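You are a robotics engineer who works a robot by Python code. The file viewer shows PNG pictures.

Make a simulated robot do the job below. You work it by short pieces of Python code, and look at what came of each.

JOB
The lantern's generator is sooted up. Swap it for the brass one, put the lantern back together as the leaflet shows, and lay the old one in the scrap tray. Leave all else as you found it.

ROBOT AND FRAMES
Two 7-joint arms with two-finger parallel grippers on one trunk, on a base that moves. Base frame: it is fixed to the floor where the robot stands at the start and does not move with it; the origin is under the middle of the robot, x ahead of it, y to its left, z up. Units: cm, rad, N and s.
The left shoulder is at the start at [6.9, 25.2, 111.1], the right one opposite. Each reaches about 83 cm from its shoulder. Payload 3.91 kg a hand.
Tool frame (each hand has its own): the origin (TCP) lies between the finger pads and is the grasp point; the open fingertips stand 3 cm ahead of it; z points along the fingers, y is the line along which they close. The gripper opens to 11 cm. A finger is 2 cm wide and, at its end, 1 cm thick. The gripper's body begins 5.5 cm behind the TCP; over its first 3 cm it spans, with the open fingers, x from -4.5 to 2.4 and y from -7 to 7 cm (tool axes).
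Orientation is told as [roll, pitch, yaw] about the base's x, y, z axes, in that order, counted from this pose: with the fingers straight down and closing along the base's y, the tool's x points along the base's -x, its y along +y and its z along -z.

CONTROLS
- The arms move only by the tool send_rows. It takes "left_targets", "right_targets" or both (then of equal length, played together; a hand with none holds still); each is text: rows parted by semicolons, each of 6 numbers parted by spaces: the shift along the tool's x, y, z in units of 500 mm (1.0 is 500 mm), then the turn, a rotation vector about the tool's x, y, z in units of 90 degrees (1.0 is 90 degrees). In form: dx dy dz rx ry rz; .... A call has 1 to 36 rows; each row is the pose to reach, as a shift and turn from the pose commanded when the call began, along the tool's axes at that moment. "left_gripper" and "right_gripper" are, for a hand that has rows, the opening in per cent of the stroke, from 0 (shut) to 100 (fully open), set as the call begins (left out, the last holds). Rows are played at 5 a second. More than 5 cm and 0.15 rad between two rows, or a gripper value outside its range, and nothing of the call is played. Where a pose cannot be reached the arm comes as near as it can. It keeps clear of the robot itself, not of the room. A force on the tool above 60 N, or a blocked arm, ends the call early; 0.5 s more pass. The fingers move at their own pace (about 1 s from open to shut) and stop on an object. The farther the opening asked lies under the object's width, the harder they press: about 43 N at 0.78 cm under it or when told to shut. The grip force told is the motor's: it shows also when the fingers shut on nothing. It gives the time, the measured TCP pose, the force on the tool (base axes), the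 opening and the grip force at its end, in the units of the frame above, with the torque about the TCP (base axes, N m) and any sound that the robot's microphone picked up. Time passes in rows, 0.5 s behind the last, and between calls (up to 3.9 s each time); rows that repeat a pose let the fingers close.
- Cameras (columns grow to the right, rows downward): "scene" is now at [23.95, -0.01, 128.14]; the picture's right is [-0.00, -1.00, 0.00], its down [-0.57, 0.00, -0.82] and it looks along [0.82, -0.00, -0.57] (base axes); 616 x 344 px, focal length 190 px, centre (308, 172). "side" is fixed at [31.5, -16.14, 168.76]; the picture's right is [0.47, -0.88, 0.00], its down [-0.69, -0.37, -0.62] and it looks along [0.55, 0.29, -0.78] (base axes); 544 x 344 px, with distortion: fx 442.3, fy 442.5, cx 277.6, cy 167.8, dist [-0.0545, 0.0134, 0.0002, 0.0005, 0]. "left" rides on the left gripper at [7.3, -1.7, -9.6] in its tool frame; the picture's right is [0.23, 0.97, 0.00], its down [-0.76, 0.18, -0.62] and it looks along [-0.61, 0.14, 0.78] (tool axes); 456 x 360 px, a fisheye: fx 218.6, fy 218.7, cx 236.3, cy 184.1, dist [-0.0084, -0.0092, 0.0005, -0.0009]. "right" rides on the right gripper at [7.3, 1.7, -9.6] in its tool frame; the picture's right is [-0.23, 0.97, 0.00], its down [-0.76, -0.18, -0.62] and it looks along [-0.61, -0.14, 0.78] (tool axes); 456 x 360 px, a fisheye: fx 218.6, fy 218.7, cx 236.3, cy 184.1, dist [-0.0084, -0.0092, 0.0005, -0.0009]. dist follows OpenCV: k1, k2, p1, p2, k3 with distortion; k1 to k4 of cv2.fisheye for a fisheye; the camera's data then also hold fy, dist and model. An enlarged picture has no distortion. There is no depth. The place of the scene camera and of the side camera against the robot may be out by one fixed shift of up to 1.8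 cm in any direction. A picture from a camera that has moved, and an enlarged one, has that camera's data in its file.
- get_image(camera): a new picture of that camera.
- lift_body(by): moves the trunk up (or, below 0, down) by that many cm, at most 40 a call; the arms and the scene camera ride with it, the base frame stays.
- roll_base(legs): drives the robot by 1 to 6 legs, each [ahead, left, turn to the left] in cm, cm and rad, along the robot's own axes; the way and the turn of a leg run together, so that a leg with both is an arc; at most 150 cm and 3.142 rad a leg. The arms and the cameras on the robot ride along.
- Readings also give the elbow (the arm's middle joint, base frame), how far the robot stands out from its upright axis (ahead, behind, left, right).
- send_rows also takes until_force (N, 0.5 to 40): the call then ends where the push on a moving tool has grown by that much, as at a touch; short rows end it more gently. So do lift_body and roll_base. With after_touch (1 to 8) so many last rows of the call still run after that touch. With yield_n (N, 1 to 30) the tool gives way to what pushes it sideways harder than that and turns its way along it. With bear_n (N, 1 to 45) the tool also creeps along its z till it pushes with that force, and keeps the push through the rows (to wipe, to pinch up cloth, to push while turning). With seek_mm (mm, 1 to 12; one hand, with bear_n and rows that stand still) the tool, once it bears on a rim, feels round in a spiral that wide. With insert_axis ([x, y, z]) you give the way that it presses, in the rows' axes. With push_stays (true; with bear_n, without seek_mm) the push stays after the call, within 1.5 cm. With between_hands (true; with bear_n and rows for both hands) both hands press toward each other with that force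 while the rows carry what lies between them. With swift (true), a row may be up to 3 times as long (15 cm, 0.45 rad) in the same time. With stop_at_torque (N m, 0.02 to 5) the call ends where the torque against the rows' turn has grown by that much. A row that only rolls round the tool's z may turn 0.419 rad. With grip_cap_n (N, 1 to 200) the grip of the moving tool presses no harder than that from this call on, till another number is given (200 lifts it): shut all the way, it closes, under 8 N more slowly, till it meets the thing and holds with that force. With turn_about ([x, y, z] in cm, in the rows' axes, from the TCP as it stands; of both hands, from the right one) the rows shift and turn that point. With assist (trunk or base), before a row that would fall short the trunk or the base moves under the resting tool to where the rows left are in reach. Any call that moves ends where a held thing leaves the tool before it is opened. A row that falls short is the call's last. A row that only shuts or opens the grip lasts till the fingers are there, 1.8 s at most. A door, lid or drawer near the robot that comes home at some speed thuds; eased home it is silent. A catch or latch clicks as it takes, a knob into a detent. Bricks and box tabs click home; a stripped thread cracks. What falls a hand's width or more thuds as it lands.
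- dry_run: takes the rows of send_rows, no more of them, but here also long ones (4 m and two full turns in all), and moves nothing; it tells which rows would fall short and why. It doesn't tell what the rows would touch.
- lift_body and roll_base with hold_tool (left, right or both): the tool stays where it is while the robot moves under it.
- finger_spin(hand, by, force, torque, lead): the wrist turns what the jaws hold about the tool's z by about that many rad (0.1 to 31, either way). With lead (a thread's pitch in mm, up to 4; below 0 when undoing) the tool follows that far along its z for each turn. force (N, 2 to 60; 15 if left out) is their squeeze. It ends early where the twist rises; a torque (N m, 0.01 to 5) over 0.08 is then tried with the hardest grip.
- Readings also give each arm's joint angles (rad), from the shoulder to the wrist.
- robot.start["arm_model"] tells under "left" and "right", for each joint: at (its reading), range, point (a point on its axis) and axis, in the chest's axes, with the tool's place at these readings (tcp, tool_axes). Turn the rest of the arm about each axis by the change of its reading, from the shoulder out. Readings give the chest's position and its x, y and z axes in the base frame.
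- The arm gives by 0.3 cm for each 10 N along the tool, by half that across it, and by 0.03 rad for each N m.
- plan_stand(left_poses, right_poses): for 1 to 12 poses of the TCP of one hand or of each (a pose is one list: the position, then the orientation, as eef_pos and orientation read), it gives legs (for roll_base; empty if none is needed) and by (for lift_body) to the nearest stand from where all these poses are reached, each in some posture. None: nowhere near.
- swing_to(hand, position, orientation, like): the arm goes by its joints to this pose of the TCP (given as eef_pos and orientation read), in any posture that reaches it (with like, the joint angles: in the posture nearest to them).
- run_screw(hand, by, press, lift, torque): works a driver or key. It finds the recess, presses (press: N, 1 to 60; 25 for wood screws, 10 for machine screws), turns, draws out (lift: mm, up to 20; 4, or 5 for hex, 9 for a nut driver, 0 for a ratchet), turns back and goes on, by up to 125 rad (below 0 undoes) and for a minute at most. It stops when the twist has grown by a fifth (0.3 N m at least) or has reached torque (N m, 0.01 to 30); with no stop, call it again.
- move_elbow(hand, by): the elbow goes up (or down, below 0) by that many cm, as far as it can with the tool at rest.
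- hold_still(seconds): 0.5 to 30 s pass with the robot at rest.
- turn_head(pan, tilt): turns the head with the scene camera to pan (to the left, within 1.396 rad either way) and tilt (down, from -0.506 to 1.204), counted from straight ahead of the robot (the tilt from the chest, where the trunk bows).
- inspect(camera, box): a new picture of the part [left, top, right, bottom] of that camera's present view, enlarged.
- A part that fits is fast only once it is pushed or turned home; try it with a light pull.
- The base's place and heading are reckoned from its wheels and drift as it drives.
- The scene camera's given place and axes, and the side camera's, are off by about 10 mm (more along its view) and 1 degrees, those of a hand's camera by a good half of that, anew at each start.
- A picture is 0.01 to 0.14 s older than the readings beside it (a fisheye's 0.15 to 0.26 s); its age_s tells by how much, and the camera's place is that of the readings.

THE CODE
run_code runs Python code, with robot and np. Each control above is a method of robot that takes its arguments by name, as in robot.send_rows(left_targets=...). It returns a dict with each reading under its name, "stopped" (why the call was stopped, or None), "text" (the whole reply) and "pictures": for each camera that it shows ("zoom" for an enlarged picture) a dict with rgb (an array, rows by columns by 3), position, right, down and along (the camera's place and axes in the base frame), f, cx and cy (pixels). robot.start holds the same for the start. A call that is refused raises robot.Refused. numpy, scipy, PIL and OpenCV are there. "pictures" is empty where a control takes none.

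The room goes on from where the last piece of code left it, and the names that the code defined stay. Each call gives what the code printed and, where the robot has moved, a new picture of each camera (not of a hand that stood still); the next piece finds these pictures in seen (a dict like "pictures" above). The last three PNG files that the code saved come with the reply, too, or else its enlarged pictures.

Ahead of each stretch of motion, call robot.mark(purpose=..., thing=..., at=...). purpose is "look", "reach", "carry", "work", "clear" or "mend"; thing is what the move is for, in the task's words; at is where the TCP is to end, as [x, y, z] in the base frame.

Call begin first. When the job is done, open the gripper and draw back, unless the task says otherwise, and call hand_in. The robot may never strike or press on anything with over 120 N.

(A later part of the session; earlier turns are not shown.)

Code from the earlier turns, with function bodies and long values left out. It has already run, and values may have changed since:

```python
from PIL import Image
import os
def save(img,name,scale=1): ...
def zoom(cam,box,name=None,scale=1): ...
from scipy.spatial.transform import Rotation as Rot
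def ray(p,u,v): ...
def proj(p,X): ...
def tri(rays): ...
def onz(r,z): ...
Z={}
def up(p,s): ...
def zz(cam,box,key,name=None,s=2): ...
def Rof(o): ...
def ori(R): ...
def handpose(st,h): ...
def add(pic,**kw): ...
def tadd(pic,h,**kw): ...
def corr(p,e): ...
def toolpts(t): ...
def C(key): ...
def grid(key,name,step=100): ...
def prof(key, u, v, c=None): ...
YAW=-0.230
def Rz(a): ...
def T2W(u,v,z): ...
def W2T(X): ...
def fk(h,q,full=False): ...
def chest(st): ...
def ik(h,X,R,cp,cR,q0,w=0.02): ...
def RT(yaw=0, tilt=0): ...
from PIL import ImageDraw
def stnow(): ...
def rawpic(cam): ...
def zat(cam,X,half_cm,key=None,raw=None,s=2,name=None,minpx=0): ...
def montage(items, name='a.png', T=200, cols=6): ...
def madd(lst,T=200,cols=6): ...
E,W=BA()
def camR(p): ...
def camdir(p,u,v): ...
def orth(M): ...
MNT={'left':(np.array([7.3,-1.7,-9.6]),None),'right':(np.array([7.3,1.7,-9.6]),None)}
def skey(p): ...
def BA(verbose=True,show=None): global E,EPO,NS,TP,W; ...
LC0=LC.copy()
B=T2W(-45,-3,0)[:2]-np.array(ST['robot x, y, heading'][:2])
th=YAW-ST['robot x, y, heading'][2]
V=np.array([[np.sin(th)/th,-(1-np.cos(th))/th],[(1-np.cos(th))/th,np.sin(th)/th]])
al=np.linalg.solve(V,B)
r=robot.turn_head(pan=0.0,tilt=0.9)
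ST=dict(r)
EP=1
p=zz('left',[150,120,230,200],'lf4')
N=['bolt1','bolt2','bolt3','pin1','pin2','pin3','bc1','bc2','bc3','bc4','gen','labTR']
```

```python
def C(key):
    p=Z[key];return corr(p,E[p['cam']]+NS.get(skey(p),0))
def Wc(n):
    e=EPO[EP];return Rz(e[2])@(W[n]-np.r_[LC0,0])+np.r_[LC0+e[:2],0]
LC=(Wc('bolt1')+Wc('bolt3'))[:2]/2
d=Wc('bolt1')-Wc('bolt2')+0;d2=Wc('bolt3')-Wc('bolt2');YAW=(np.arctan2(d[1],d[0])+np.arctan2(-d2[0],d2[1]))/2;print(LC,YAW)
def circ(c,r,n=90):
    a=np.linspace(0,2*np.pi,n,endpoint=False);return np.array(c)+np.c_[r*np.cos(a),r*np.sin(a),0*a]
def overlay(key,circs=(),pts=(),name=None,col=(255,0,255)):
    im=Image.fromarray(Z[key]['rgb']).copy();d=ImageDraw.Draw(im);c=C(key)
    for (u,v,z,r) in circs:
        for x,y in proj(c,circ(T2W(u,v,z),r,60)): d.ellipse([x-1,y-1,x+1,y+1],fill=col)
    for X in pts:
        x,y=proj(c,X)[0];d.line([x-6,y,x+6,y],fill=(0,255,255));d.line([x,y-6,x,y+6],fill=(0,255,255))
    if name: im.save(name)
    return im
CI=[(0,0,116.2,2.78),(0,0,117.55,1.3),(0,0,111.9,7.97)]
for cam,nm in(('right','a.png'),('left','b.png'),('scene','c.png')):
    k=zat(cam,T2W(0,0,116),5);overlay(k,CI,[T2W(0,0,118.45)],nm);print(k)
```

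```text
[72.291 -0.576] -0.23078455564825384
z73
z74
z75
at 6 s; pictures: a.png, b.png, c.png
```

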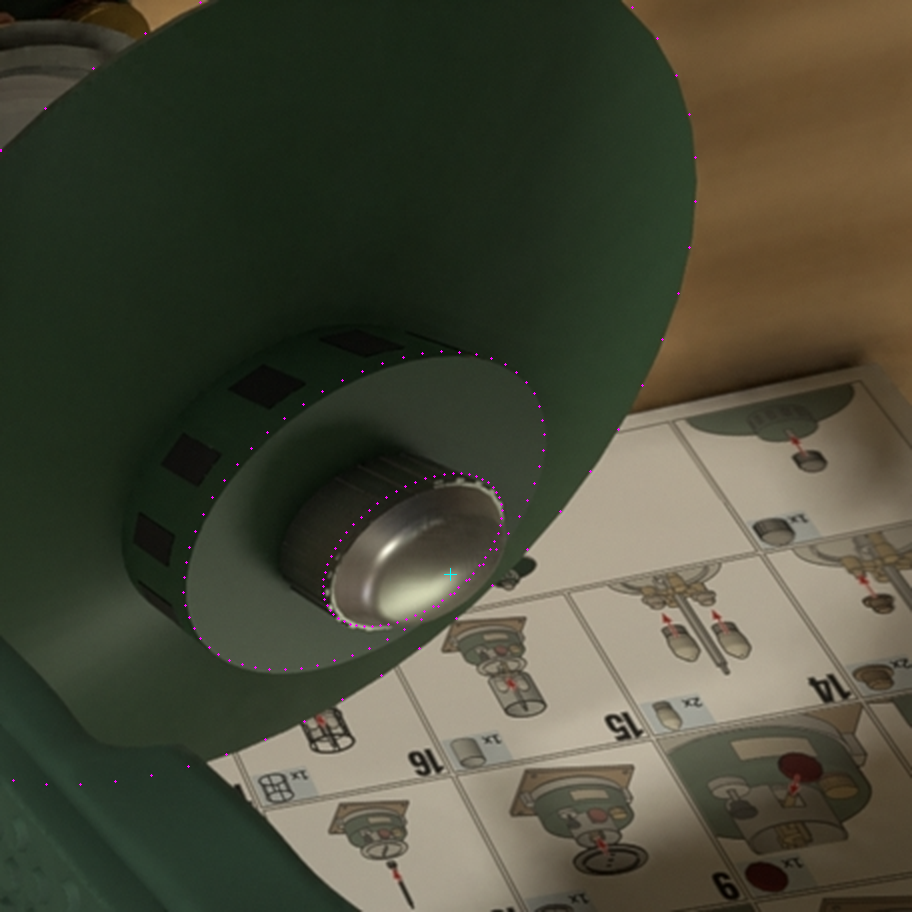

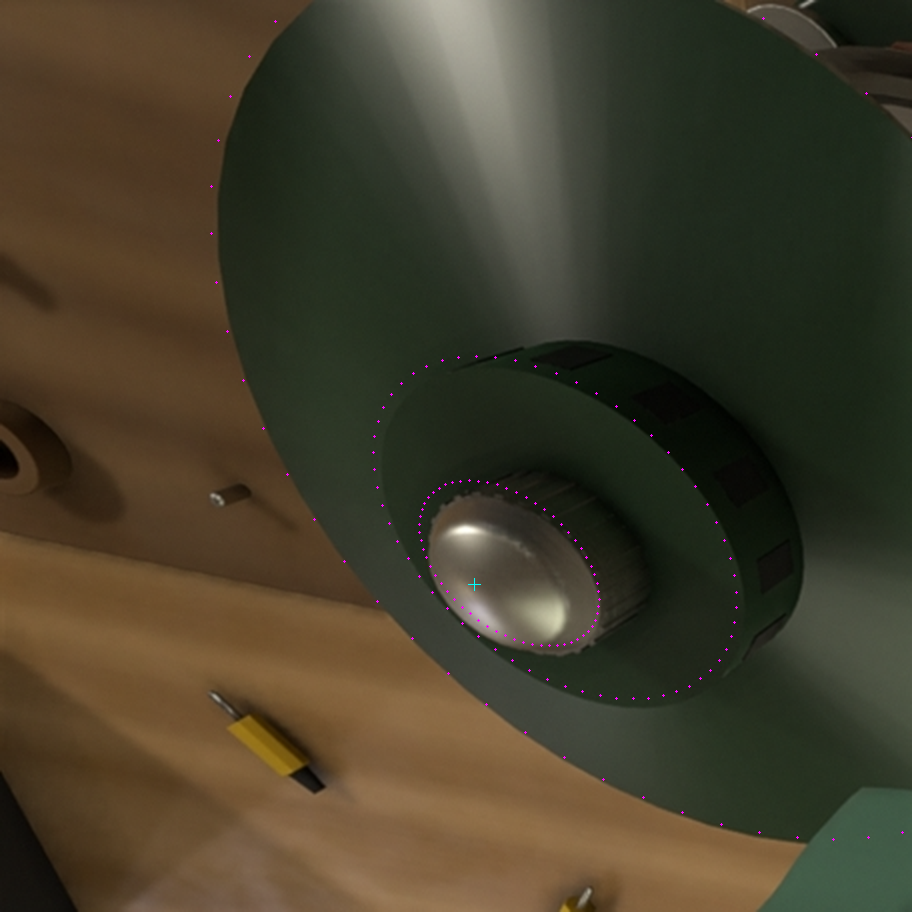

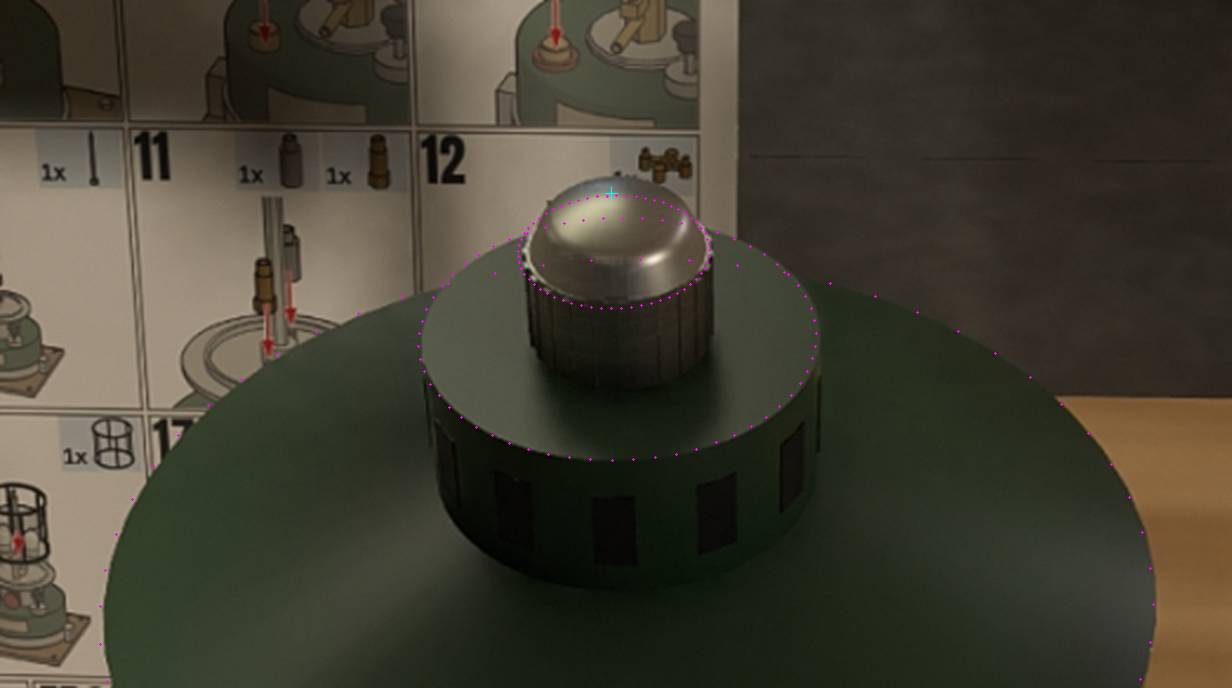

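```python
from scipy.spatial.transform import Slerp
def meas(h,st=None,pic=True):
    P,R=handpose(st or ST,h)
    if pic:
        p=rawpic(h);R2=camR(p)@MNT[h][1].T;R=orth(R+R2);P=(P+np.array(p['position'])-R@MNT[h][0])/2
    return P,R
CMD={h:meas(h) for h in('left','right')}
def path(P0,R0_,wps,vmax=4.0,wmax=.13,acc=1.6,blend=4.,vend=None):
    Ps=[P0]+[np.array(w[0],float) for w in wps];Rs=[R0_]
    for w in wps: Rs.append(w[1] if len(w)>1 and w[1] is not None else Rs[-1])
    k=vmax/wmax
    L=[max(np.linalg.norm(Ps[i+1]-Ps[i]),k*Rot.from_matrix(Rs[i+1]@Rs[i].T).magnitude(),1e-6) for i in range(len(wps))]
    S=np.r_[0,np.cumsum(L)];sl=Slerp(S,Rot.from_matrix(np.array(Rs)));Ps=np.array(Ps)
    lin=lambda s:np.array([np.interp(s,S,Ps[:,j]) for j in range(3)])
    def at(s):
        for i in range(1,len(S)-1):
            b=min(wps[i-1][2] if len(wps[i-1])>2 else blend,L[i-1]/2,L[i]/2)
            if b>0 and abs(s-S[i])<b:
                t=(s-S[i]+b)/(2*b);return (1-t)**2*lin(S[i]-b)+2*t*(1-t)*Ps[i]+t*t*lin(S[i]+b),sl(s).as_matrix()
        return lin(s),sl(s).as_matrix()
    T=S[-1]
    for n in range(1,400):
        v=np.minimum(vmax,np.minimum(acc*(np.arange(n)+.7),(vend or acc)*(np.arange(n)[::-1]+.7)))
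        if v.sum()>=T:break
    ss=np.minimum(np.cumsum(v)*T/v.sum(),T)
    return [at(s) for s in ss]
def rows(h,poses):
    P,R=CMD[h];o=[]
    for p,r in poses: o.append(' '.join('%.5f'%x for x in np.r_[R.T@(p-P)/50,Rot.from_matrix(R.T@r).as_rotvec()/(np.pi/2)]))
    return '; '.join(o)
def brief(r,hs=('left','right')):
    print('t',r['time_s'],'stopped:',r['stopped'])
    for h in hs:
        P,R=handpose(r,h)
        print(h,'T',W2T(P).round(2),'ori',ori(Rz(-YAW)@R),'err',(Rz(-YAW)@(P-CMD[h][0])).round(2),'F',(Rz(-YAW)@np.array(r[h+'_contact_force'])).round(1),'M',(Rz(-YAW)@np.array(r[h+'_wrist_torque'])).round(2),'open',r[h+'_opening'],'grip',r[h+'_grasp_force'],'q',r[h+'_joint angles'])
    known=('time_s','left_','right_','trunk','robot x','stands','chest','head')
    for l in r['text'].split('\n'):
        if not l.startswith(known):print('  >',l)
def play(L=None,R=None,lg=None,rg=None,dry=False,**kw):
    global ST
    seq={h:list(s) for h,s in(('left',L),('right',R)) if s is not None};n=max(len(s) for s in seq.values())
    for s in seq.values(): s+=[s[-1]]*(n-len(s))
    if dry:
        r=robot.dry_run(**{h+'_targets':rows(h,s[:36]) for h,s in seq.items()});print(n,r['text']);return r
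    for i in range(0,n,36):
        a={h+'_targets':rows(h,s[i:i+36]) for h,s in seq.items()}
        if lg is not None:a['left_gripper']=lg
        if rg is not None:a['right_gripper']=rg
        r=robot.send_rows(**a,**kw);ST=dict(r)
        if r['stopped'] or any(k in kw for k in('bear_n','yield_n')):
            for h in seq: CMD[h]=seq[h][min(n,i+36)-1]
            brief(r,seq.keys())
            for h in seq: CMD[h]=meas(h)
            if r['stopped']:return r
        else:
            for h,s in seq.items(): CMD[h]=s[min(n,i+36)-1]
            if i+36>=n: brief(r,seq.keys())
    return r
def P_(h,wps,**kw): return path(*CMD[h],[(T2W(*w[0]),)+tuple(w[1:]) for w in wps],**kw)
def hold(h,n): return [CMD[h]]*n
def mark(purpose,thing,p): robot.mark(purpose=purpose,thing=thing,at=[round(float(x),1) for x in T2W(*p)])
print({h:W2T(CMD[h][0]) for h in CMD})
R_=P_('right',[((0,0,127),RT(0),5),((0,0,122.5),)]);L_=P_('left',[((-4,26,126),RT(0))])
play(L_,R_,dry=True)
mark('reach',"lantern's top nut",(0,0,119.45))
r=play(L_,R_,rg=45,lg=75)
```

```text
{'left': array([ -3.263,  17.336, 129.003]), 'right': array([ -4.304, -17.209, 128.706])}
8 every row is in reach
t 7.9 stopped: None
left T [ -4.12  26.1  125.96] ori [-0.002  0.001  0.002] err [-0.12  0.1  -0.04] F [-0.7  0.2 -0.1] M [-0.02 -0.   -0.04] open 8.31 grip 0.2 q [2.194, 0.937, -1.557, 1.784, -1.215, 1.876, -2.234]
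right T [ -0.12  -0.02 122.48] ori [0.002 0.001 0.004] err [-0.12 -0.02 -0.02] F [ 0.1 -0.5  0.3] M [0.01 0.01 0.  ] open 4.91 grip 0.0 q [2.093, 0.077, -1.564, 1.293, -1.239, 1.696, -1.902]
  > left joints allow a turn about the tool's z of: [0.698, -5.411]
  > right joints allow a turn about the tool's z of: [5.236, -1.047]
at 8 s; pictures: scene, right, left, side
```

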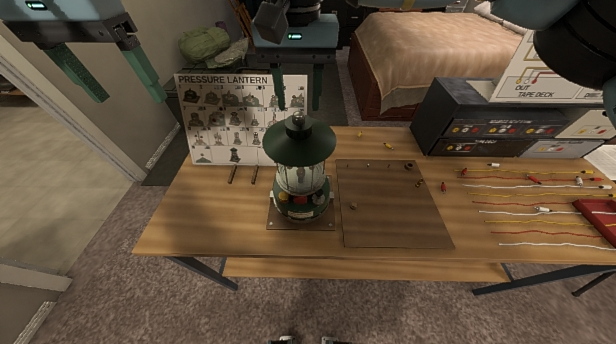

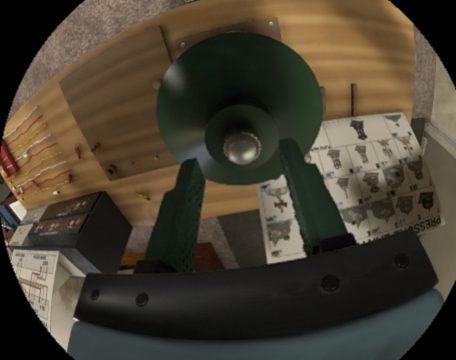

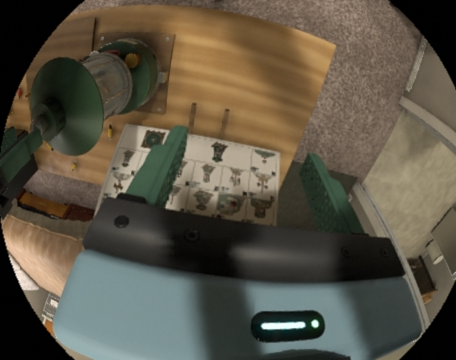

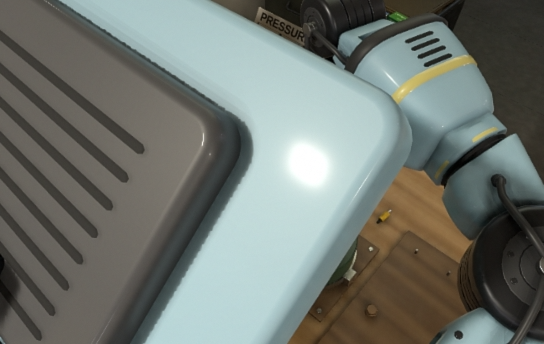

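```python
def fingers(h,op=None,pose=None):
    P,R=pose or CMD[h];op=(op if op is not None else ST[h+'_opening'])/2+.09
    return [P+R@np.array([sx*.95,sy*op,3]) for sx in(1,-1) for sy in(1,-1)]
CI=[(0,0,116.2,2.78),(0,0,117.65,1.3),(0,0,111.9,7.97)]
for cam,nm in(('right','a.png'),('left','b.png'),('scene','c.png')):
    k=zat(cam,T2W(0,0,118),4.5);overlay(k,CI,fingers('right'),nm);print(k)
print(W2T(meas('right')[0]))
```

```text
z76
z77
z78
[ -0.065   0.037 122.511]
at 8 s; pictures: a.png, b.png, c.png
```

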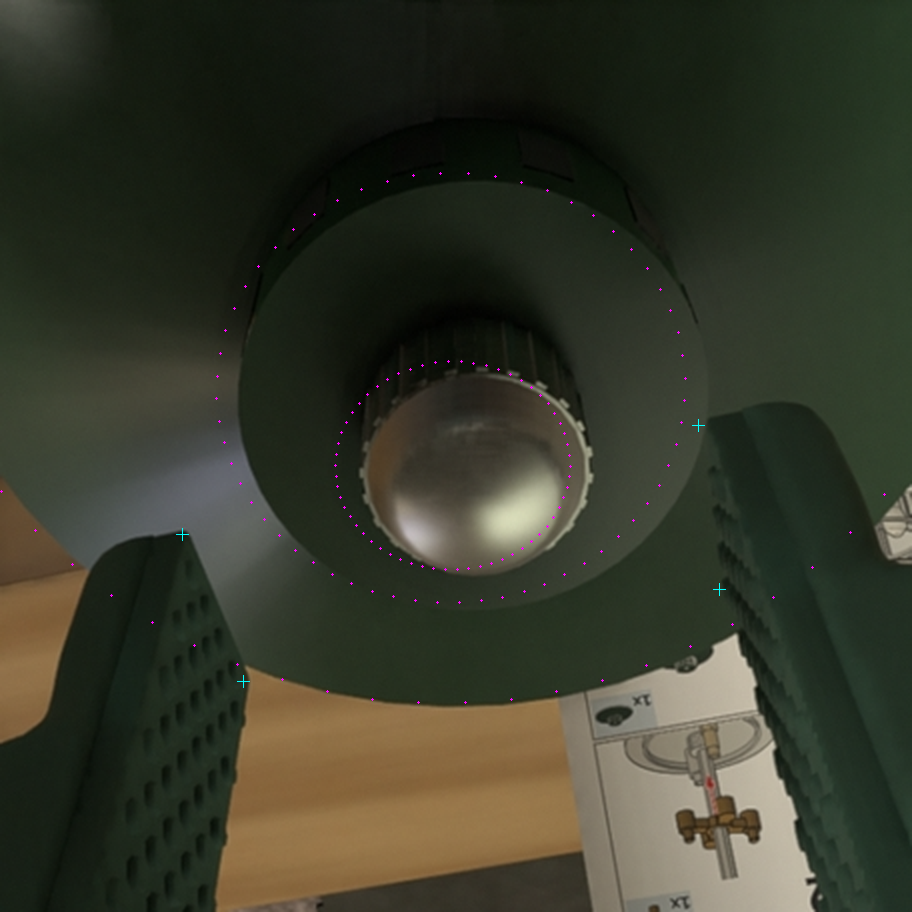

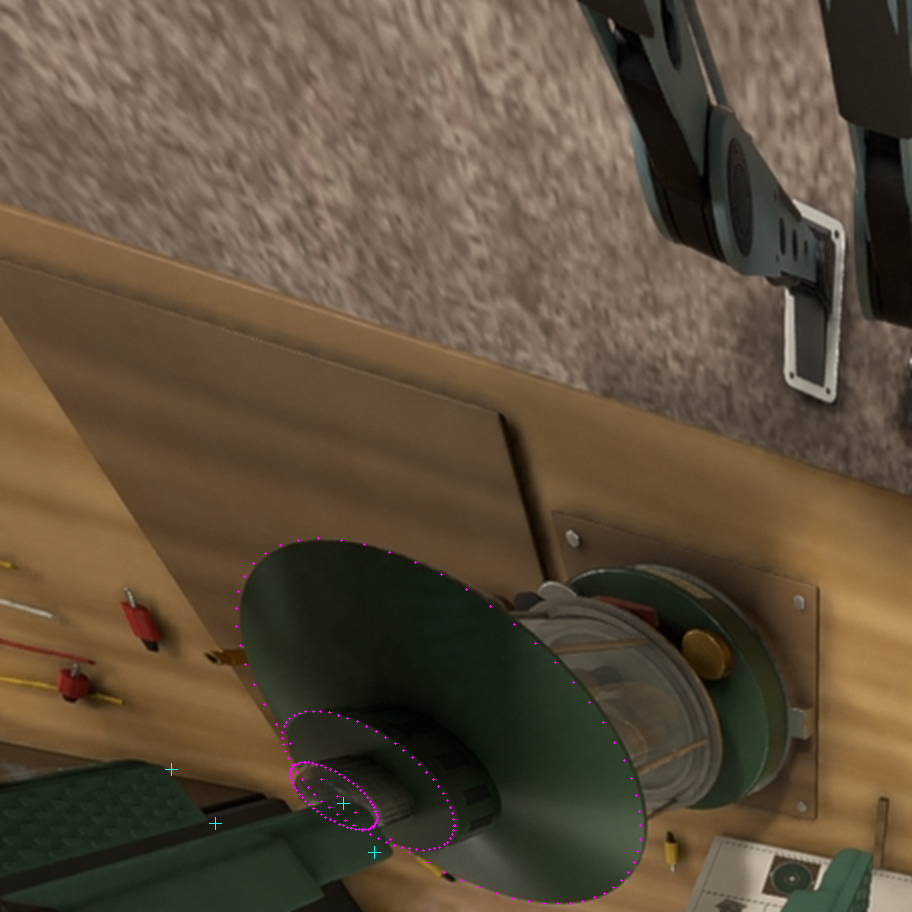

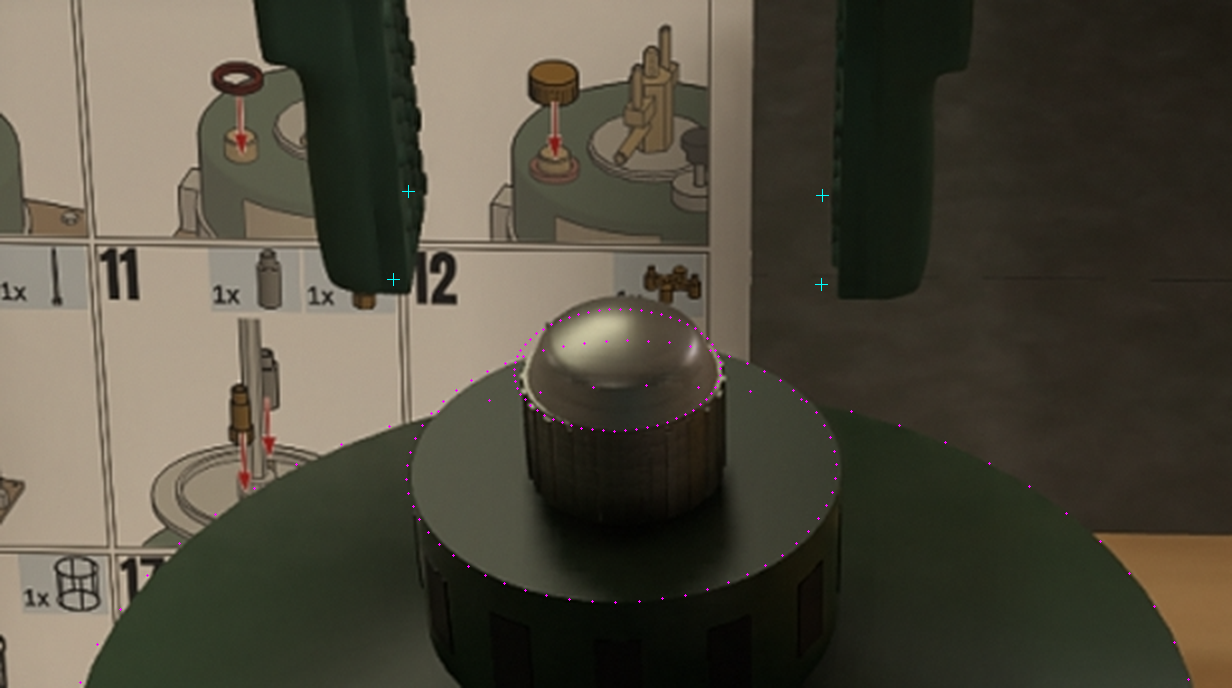

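```python
OFF={'right':np.array([.13,.17,.08]),'left':np.zeros(3)}
r=play(None,P_('right',[((.13,.17,119.55),)],acc=.8),rg=33)
mark('work',"lantern's top nut (unscrew)",(0,0,120))
r=robot.finger_spin(hand='right',by=-6.3,force=25,torque=0.8,lead=-1.5);ST=dict(r);brief(r,['right'])
```

```text
t 9.0 stopped: None
right T [  0.15   0.04 119.61] ori [ 0.002  0.    -0.006] err [ 0.02 -0.13  0.06] F [-0.1  0.4 -0.2] M [-0.01 -0.01  0.  ] open 3.65 grip 0.0 q [2.049, 0.084, -1.588, 1.326, -1.272, 1.653, -1.88]
  > right joints allow a turn about the tool's z of: [5.236, -1.047]
t 38.6 stopped: None
right T [  0.05   0.05 119.76] ori [0.003 0.006 0.011] err [-0.08 -0.12  0.21] F [ 0.7 -0.2 -0.5] M [0.02 0.04 0.02] open 3.83 grip 0.1 q [1.95, 0.077, -1.443, 1.326, -1.395, 1.758, -1.869]
  > fingers rolled: -6.301
  > strokes: 3
at 39 s; pictures: scene, right, side
```

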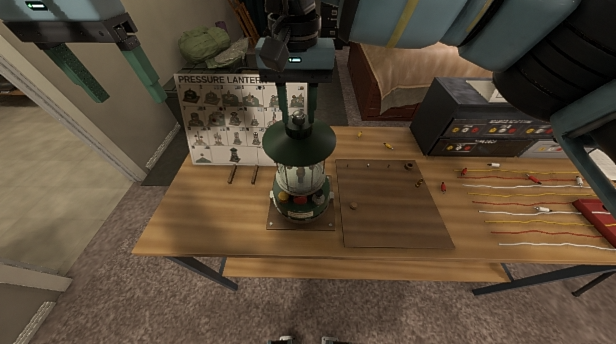

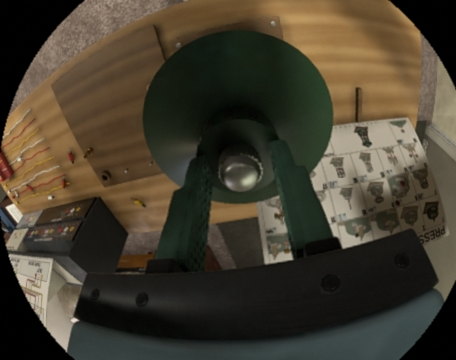

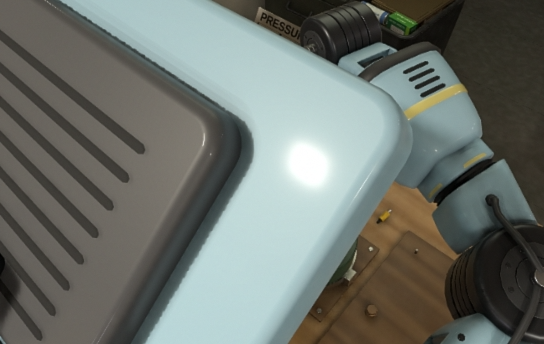

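```python
CMD['right']=meas('right');print(W2T(CMD['right'][0]))
for cam,nm in(('right','a.png'),('scene','c.png')):
    k=zat(cam,T2W(0,0,118),4.5);overlay(k,CI,fingers('right'),nm);print(k)
```

```text
[  0.105   0.141 119.734]
z79
z80
at 39 s; pictures: a.png, c.png
```

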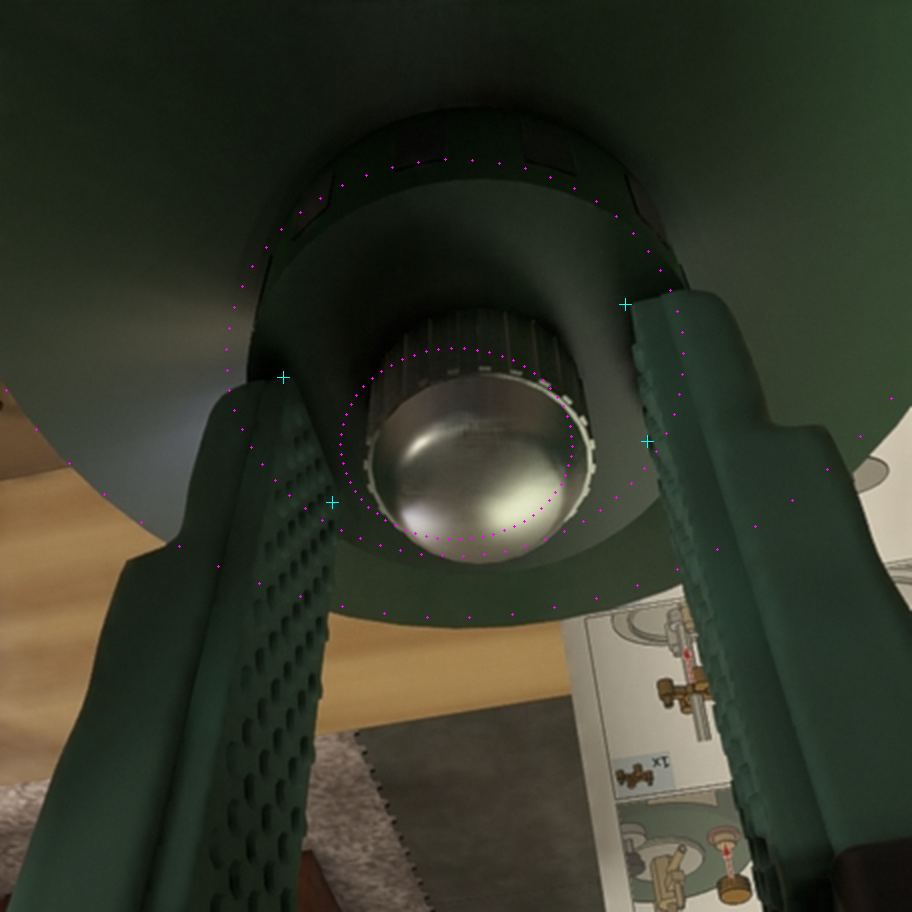

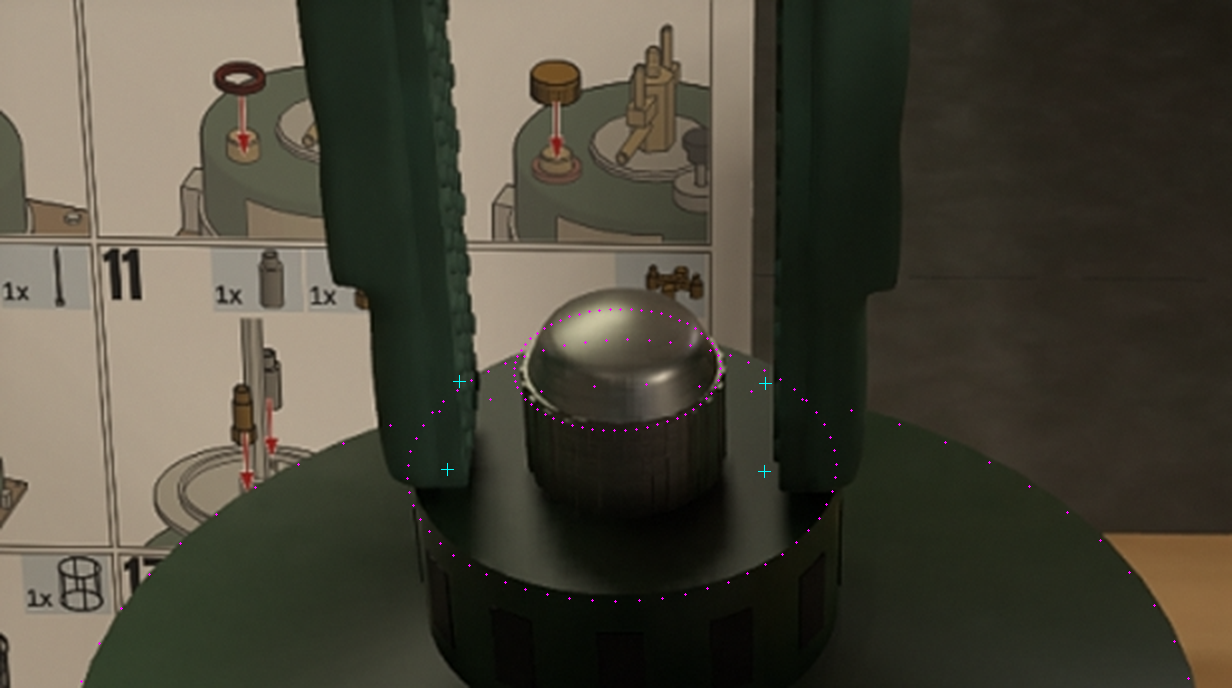

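```python
r=robot.finger_spin(hand='right',by=-25,force=15,torque=0.3,lead=-1.3);ST=dict(r);brief(r,['right'])
CMD['right']=meas('right');print(W2T(CMD['right'][0]))
for cam,nm in(('right','a.png'),('scene','c.png')):
    k=zat(cam,T2W(0,0,118),4.5);overlay(k,CI,fingers('right'),nm);print(k)
```

```text
t 107.7 stopped: None
right T [  0.22   0.13 119.99] ori [0.011 0.01  0.735] err [ 0.11 -0.01  0.26] F [-0.5  0.2 -0.1] M [-0.    0.01  0.  ] open 3.85 grip 0.1 q [1.916, 0.065, -1.391, 1.306, -1.429, 1.803, -2.599]
  > fingers rolled: -16.406
  > strokes: 6
[  0.218   0.138 120.016]
z81
z82
at 108 s; pictures: scene, right, side, a.png, c.png
```

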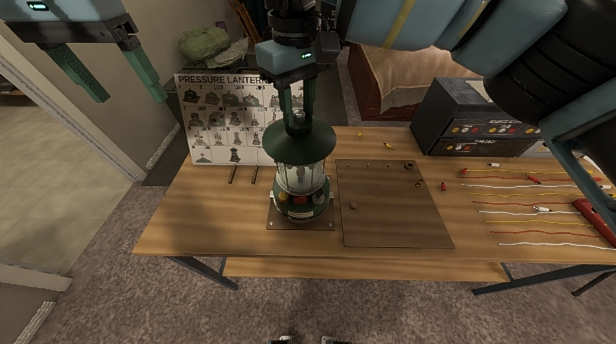

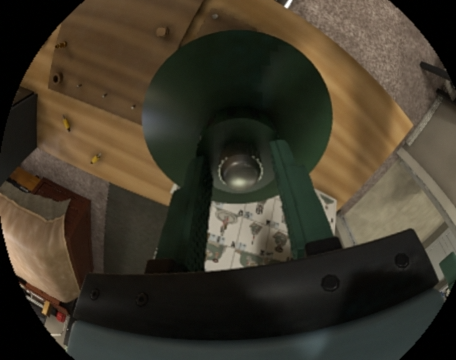

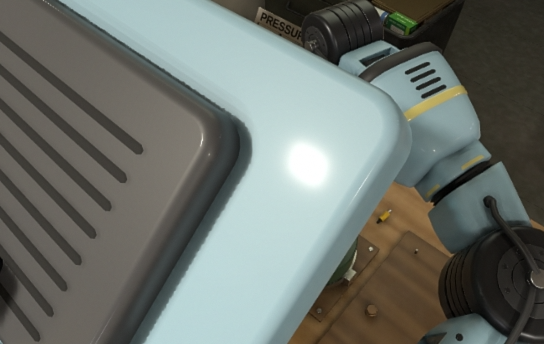

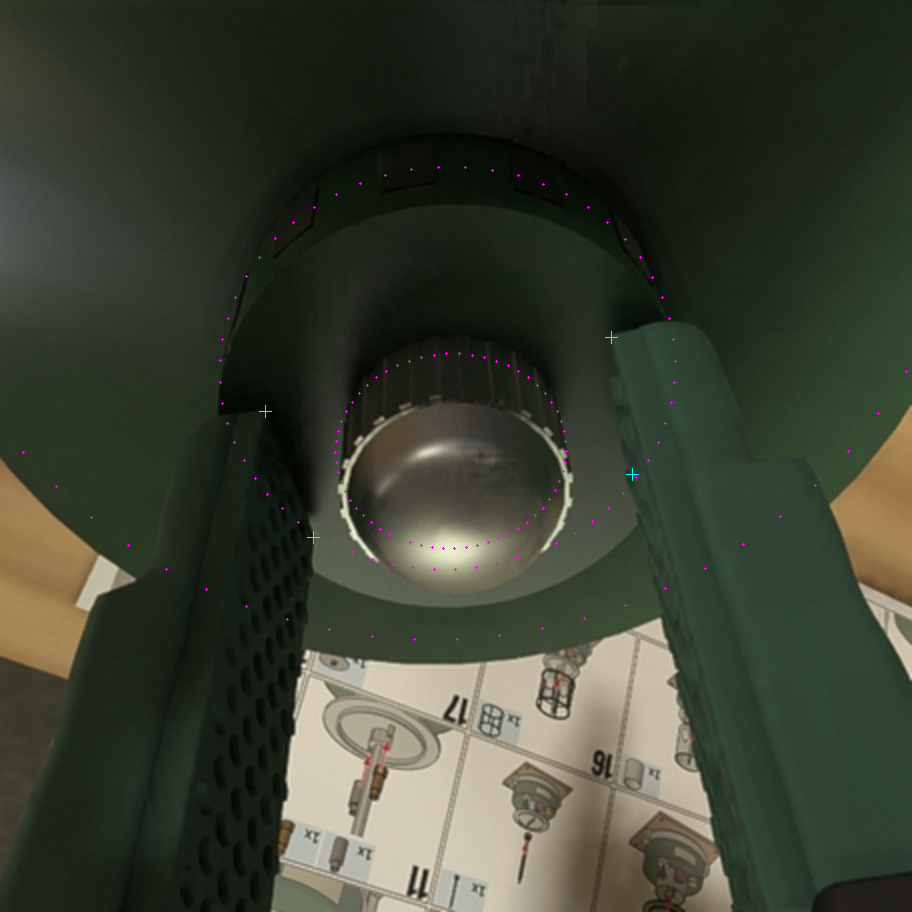

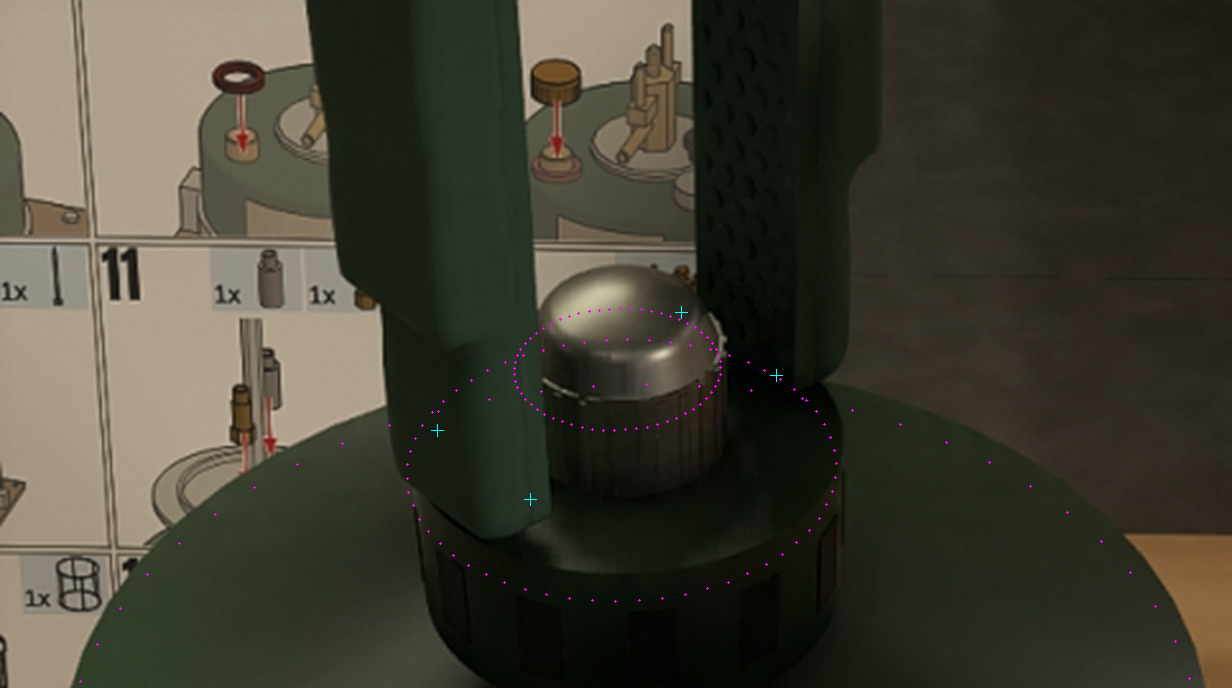

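```python
k=zat('scene',T2W(0,0,102),7,name='a.png');print(k)
k=zat('left',T2W(0,0,104),5,name='b.png');print(k)
p=zz('scene',[262,110,342,200],'tmp','c.png')
print(ST['text'])
```

```text
z83
z84
time_s: 107.7
left_eef_pos: [74.27, 25.73, 125.94]
left_orientation: [-0.002, 0.001, -0.229]
left_contact_force: [0.7, -0.2, 0.8]
left_mean force: [0.04, 0.06, -0.18]
left_wrist_torque: [-0.04, -0.04, -0.01]
left_opening: 8.31
left_grasp_force: 0.0
left_joint angles: [2.19, 0.935, -1.559, 1.784, -1.216, 1.874, -2.236]
left_elbow: [59.49, 50.6, 134.81]
right_eef_pos: [72.53, -0.5, 119.99]
right_orientation: [0.011, 0.01, 0.504]
right_contact_force: [-0.4, 0.3, -0.1]
right_mean force: [0.09, 0.04, 0.02]
right_wrist_torque: [0.0, 0.01, 0.0]
right_opening: 3.85
right_grasp_force: 0.1
right_joint angles: [1.916, 0.065, -1.391, 1.306, -1.429, 1.803, -2.599]
right_elbow: [55.12, -24.92, 131.6]
trunk travel left (down, up): [-50.4, 1.0]
robot x, y, heading: [27.59, 6.55, -0.233]
stands out: [51.0, 28.0, 57.0, 31.6]
chest position: [26.77, 6.69, 125.5]
chest axes: [[0.9607, -0.2228, -0.1658], [0.2259, 0.9741, 0.0], [0.1615, -0.0374, 0.9862]]
head pan, tilt: [-0.002, 0.901]
fingers rolled: -16.406
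strokes: 6
at 108 s; pictures: a.png, b.png, c.png
```

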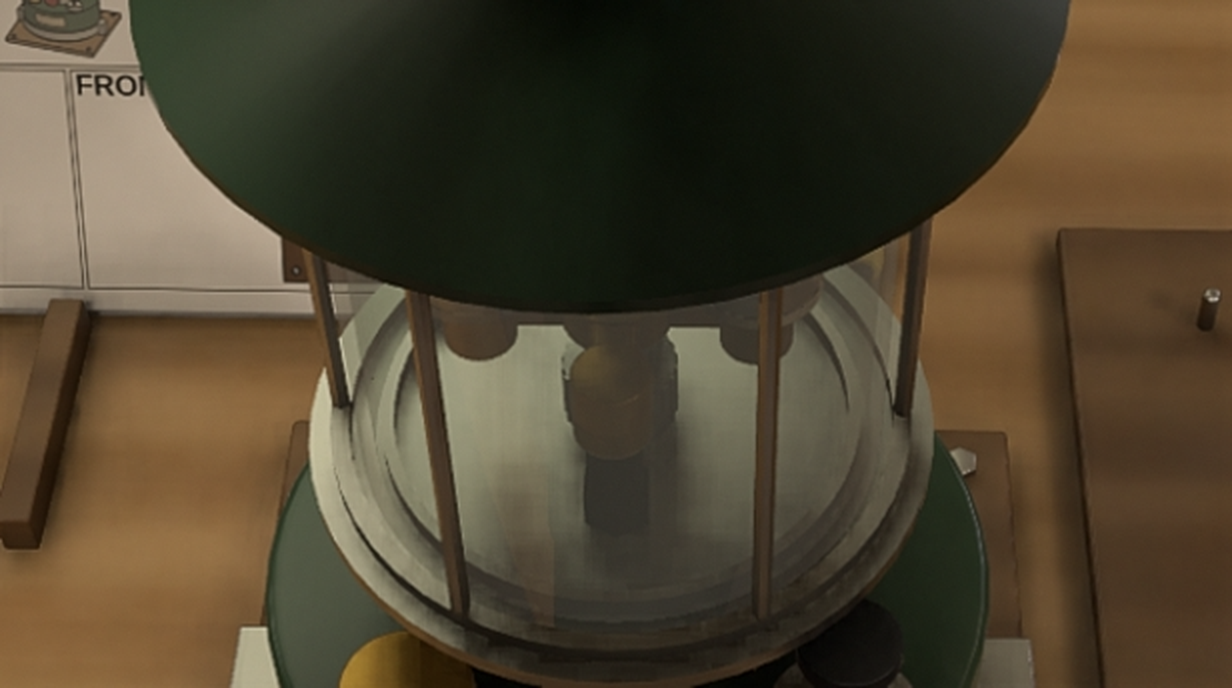

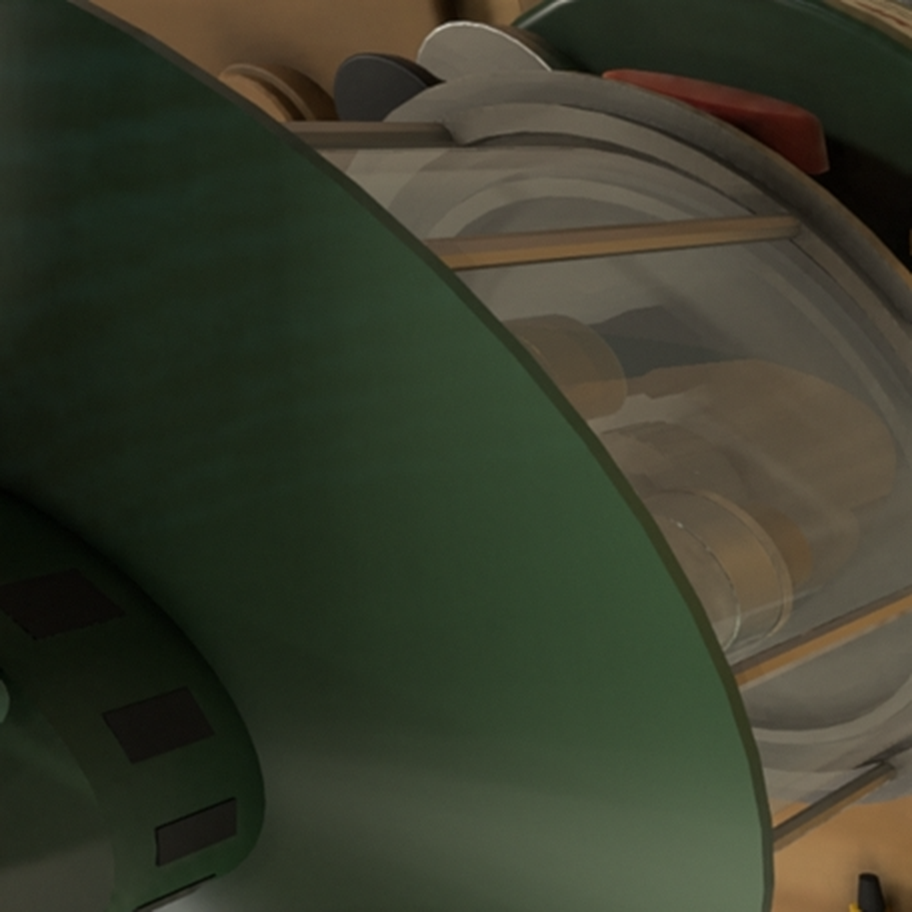

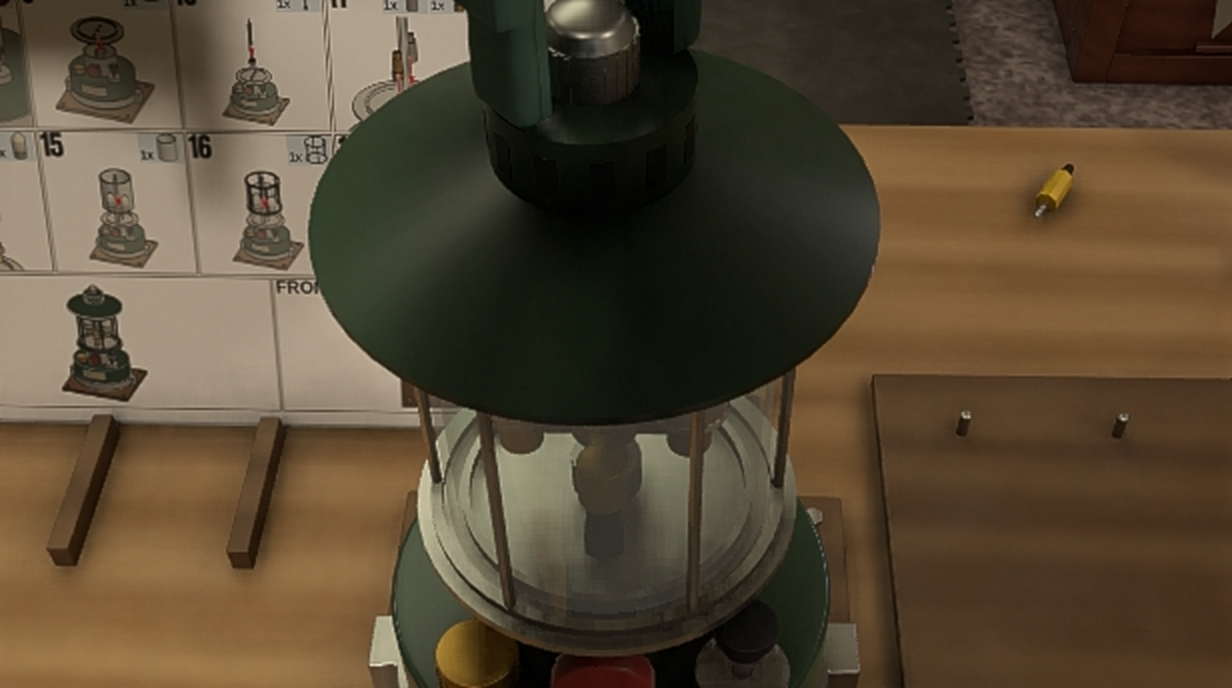

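```python
print(sorted(os.listdir('.')))
k=zat('scene',T2W(0,0,101),3.2);kk=k
def enh(im,box=None,s=1):
    a=np.array(im if box is None else Image.fromarray(np.array(im)).crop(box)).astype(float);lo,hi=np.percentile(a,[1,99.5]);a=np.clip((a-lo)/(hi-lo),0,1)**.8*255
    return Image.fromarray(a.astype(np.uint8)).resize((int(a.shape[1]*s),int(a.shape[0]*s)),Image.LANCZOS)
enh(Z[k]['rgb']).save('a.png')
enh(Z['sc_t2']['rgb'],(480,200,740,560),2.5).save('b.png')
enh(Z['r_lan']['rgb'],(380,580,700,790),3).save('c.png')
```

```text
['.link', '.mark', '.new', '.shown', 'a.png', 'b.png', 'c.png', 'now.json', 'pics', 'printed.txt']
at 108 s; pictures: a.png, b.png, c.png
```

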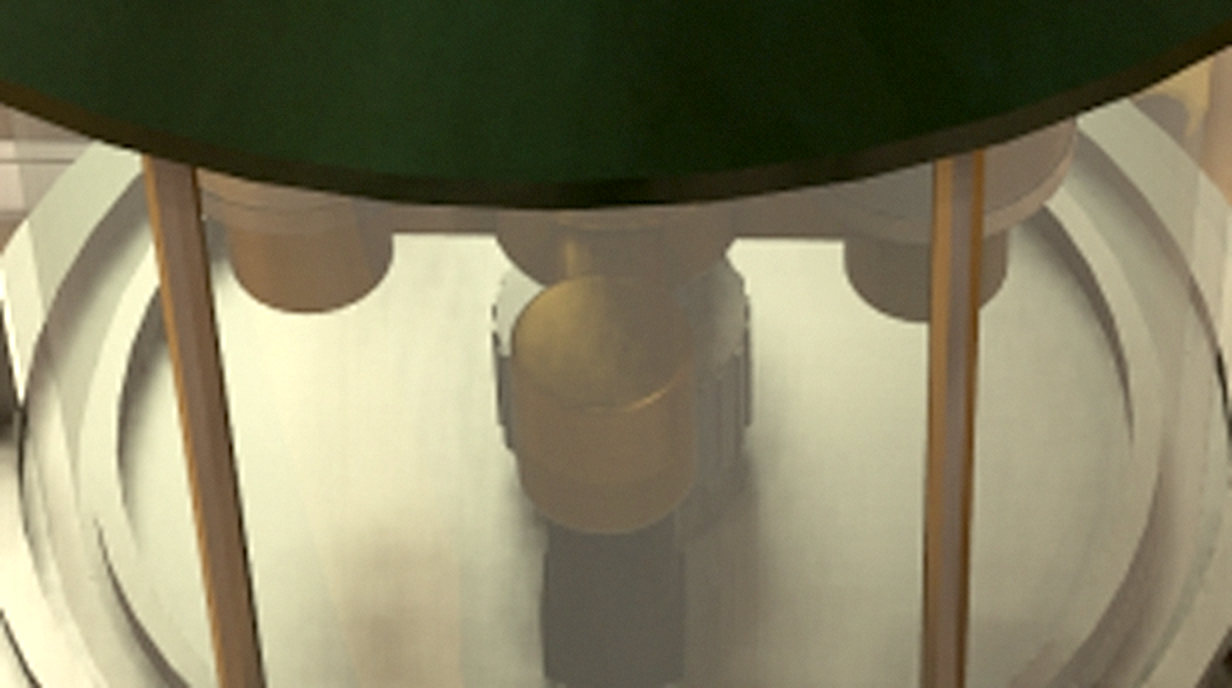

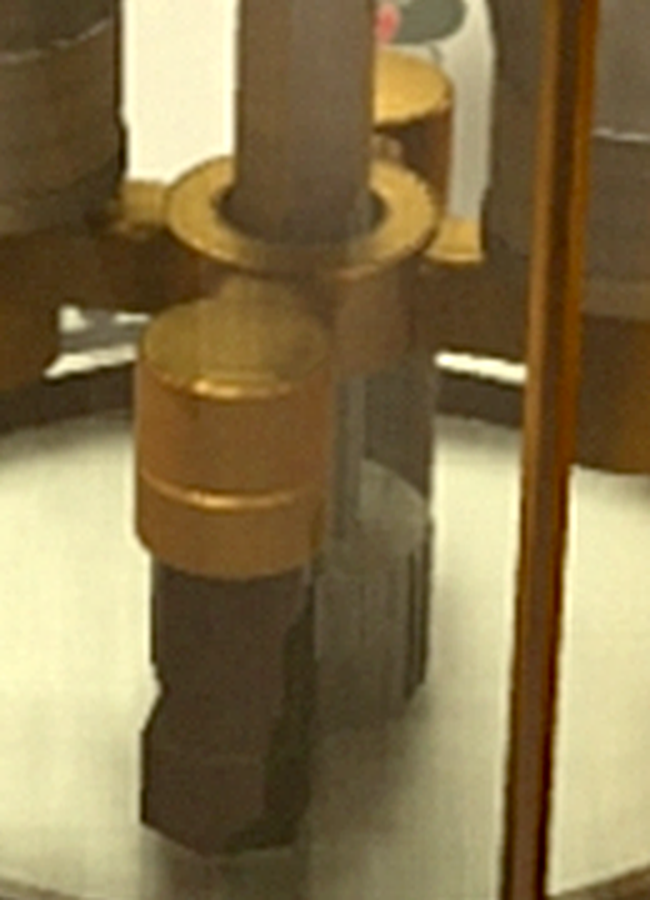

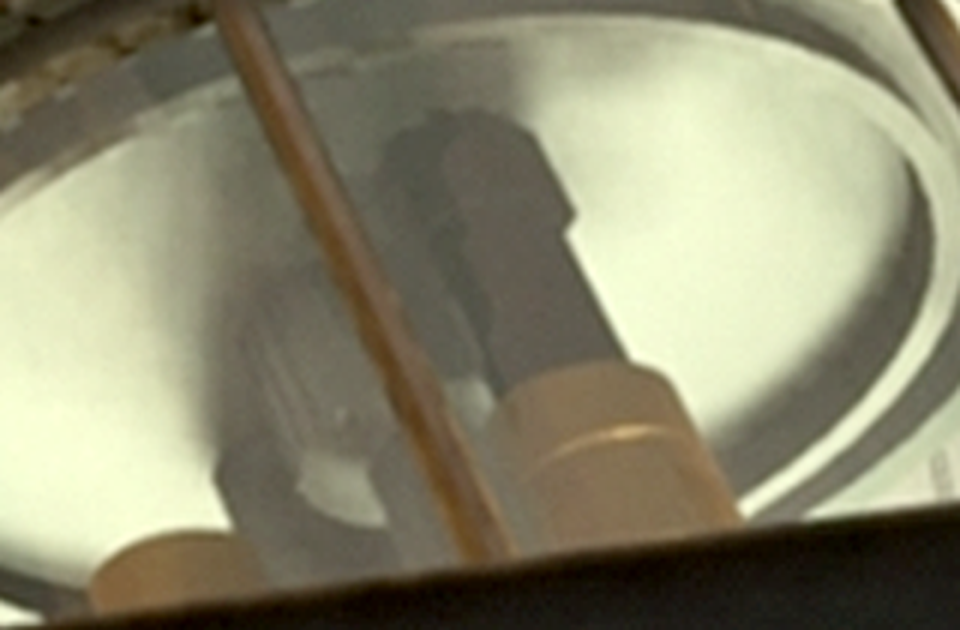

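```python
LCe0=(W['bolt1']+W['bolt3'])[:2]/2
print('before foot',prof('sc_t2',652.8,404.8,LCe0),'bottom',prof('sc_t2',480+425/2.5,200+680/2.5,LCe0))
print('now foot',prof(kk,750,318),prof(kk,492,315),'bottom',prof(kk,747,425))
print('before hub',prof('sc_t2',480+165/2.5,200+212/2.5,LCe0),prof('sc_t2',480+440/2.5,200+215/2.5,LCe0))
e0=Rz(YAW)@np.array([0,3.0,0]);
print('side socket bottoms before',prof('sc_t2',435,338,LCe0+Rz(YAW)[:2,1]*2.7),prof('sc_t2',766,373,LCe0-Rz(YAW)[:2,1]*2.7))
print('side socket bottoms now',prof(kk,232,255,LC+Rz(YAW)[:2,1]*2.7),prof(kk,392,245,LC+Rz(YAW)[:2,1]*2.7),prof(kk,845,255,LC-Rz(YAW)[:2,1]*2.7),prof(kk,1006,262,LC-Rz(YAW)[:2,1]*2.7))
```

```text
before foot (-1.23, 101.12) bottom (-1.22, 99.46)
now foot (-1.24, 101.35) (1.13, 101.56) bottom (-1.2, 99.78)
before hub (1.07, 103.89) (-1.19, 103.92)
side socket bottoms before (0.77, 102.32) (-0.88, 102.27)
side socket bottoms now (0.75, 102.37) (-0.7, 102.26) (0.59, 102.33) (-0.88, 102.29)
at 108 s; pictures: none, as the robot has not moved
```

```python
mark('mend',"lantern's centre rod (screw it back home by the nut)",(0,0,119.6))
r=robot.finger_spin(hand='right',by=25,force=15,torque=0.2,lead=1.25);ST=dict(r);brief(r,['right'])
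CMD['right']=meas('right');print(W2T(CMD['right'][0]))
for cam,nm in(('scene','c.png'),):
    k=zat(cam,T2W(0,0,118),4.5);overlay(k,CI,fingers('right'),nm);print(k)
```

```text
t 167.7 stopped: None
right T [  0.09   0.11 119.67] ori [ 0.003 -0.008  1.588] err [-0.13 -0.03 -0.35] F [ 0.3 -0.4  0. ] M [-0.    0.02  0.  ] open 3.84 grip 0.1 q [2.026, 0.084, -1.56, 1.323, -1.292, 1.667, 2.812]
  > fingers rolled: 21.118
  > strokes: 7
[  0.122   0.177 119.655]
z86
at 168 s; pictures: scene, right, side, c.png
```

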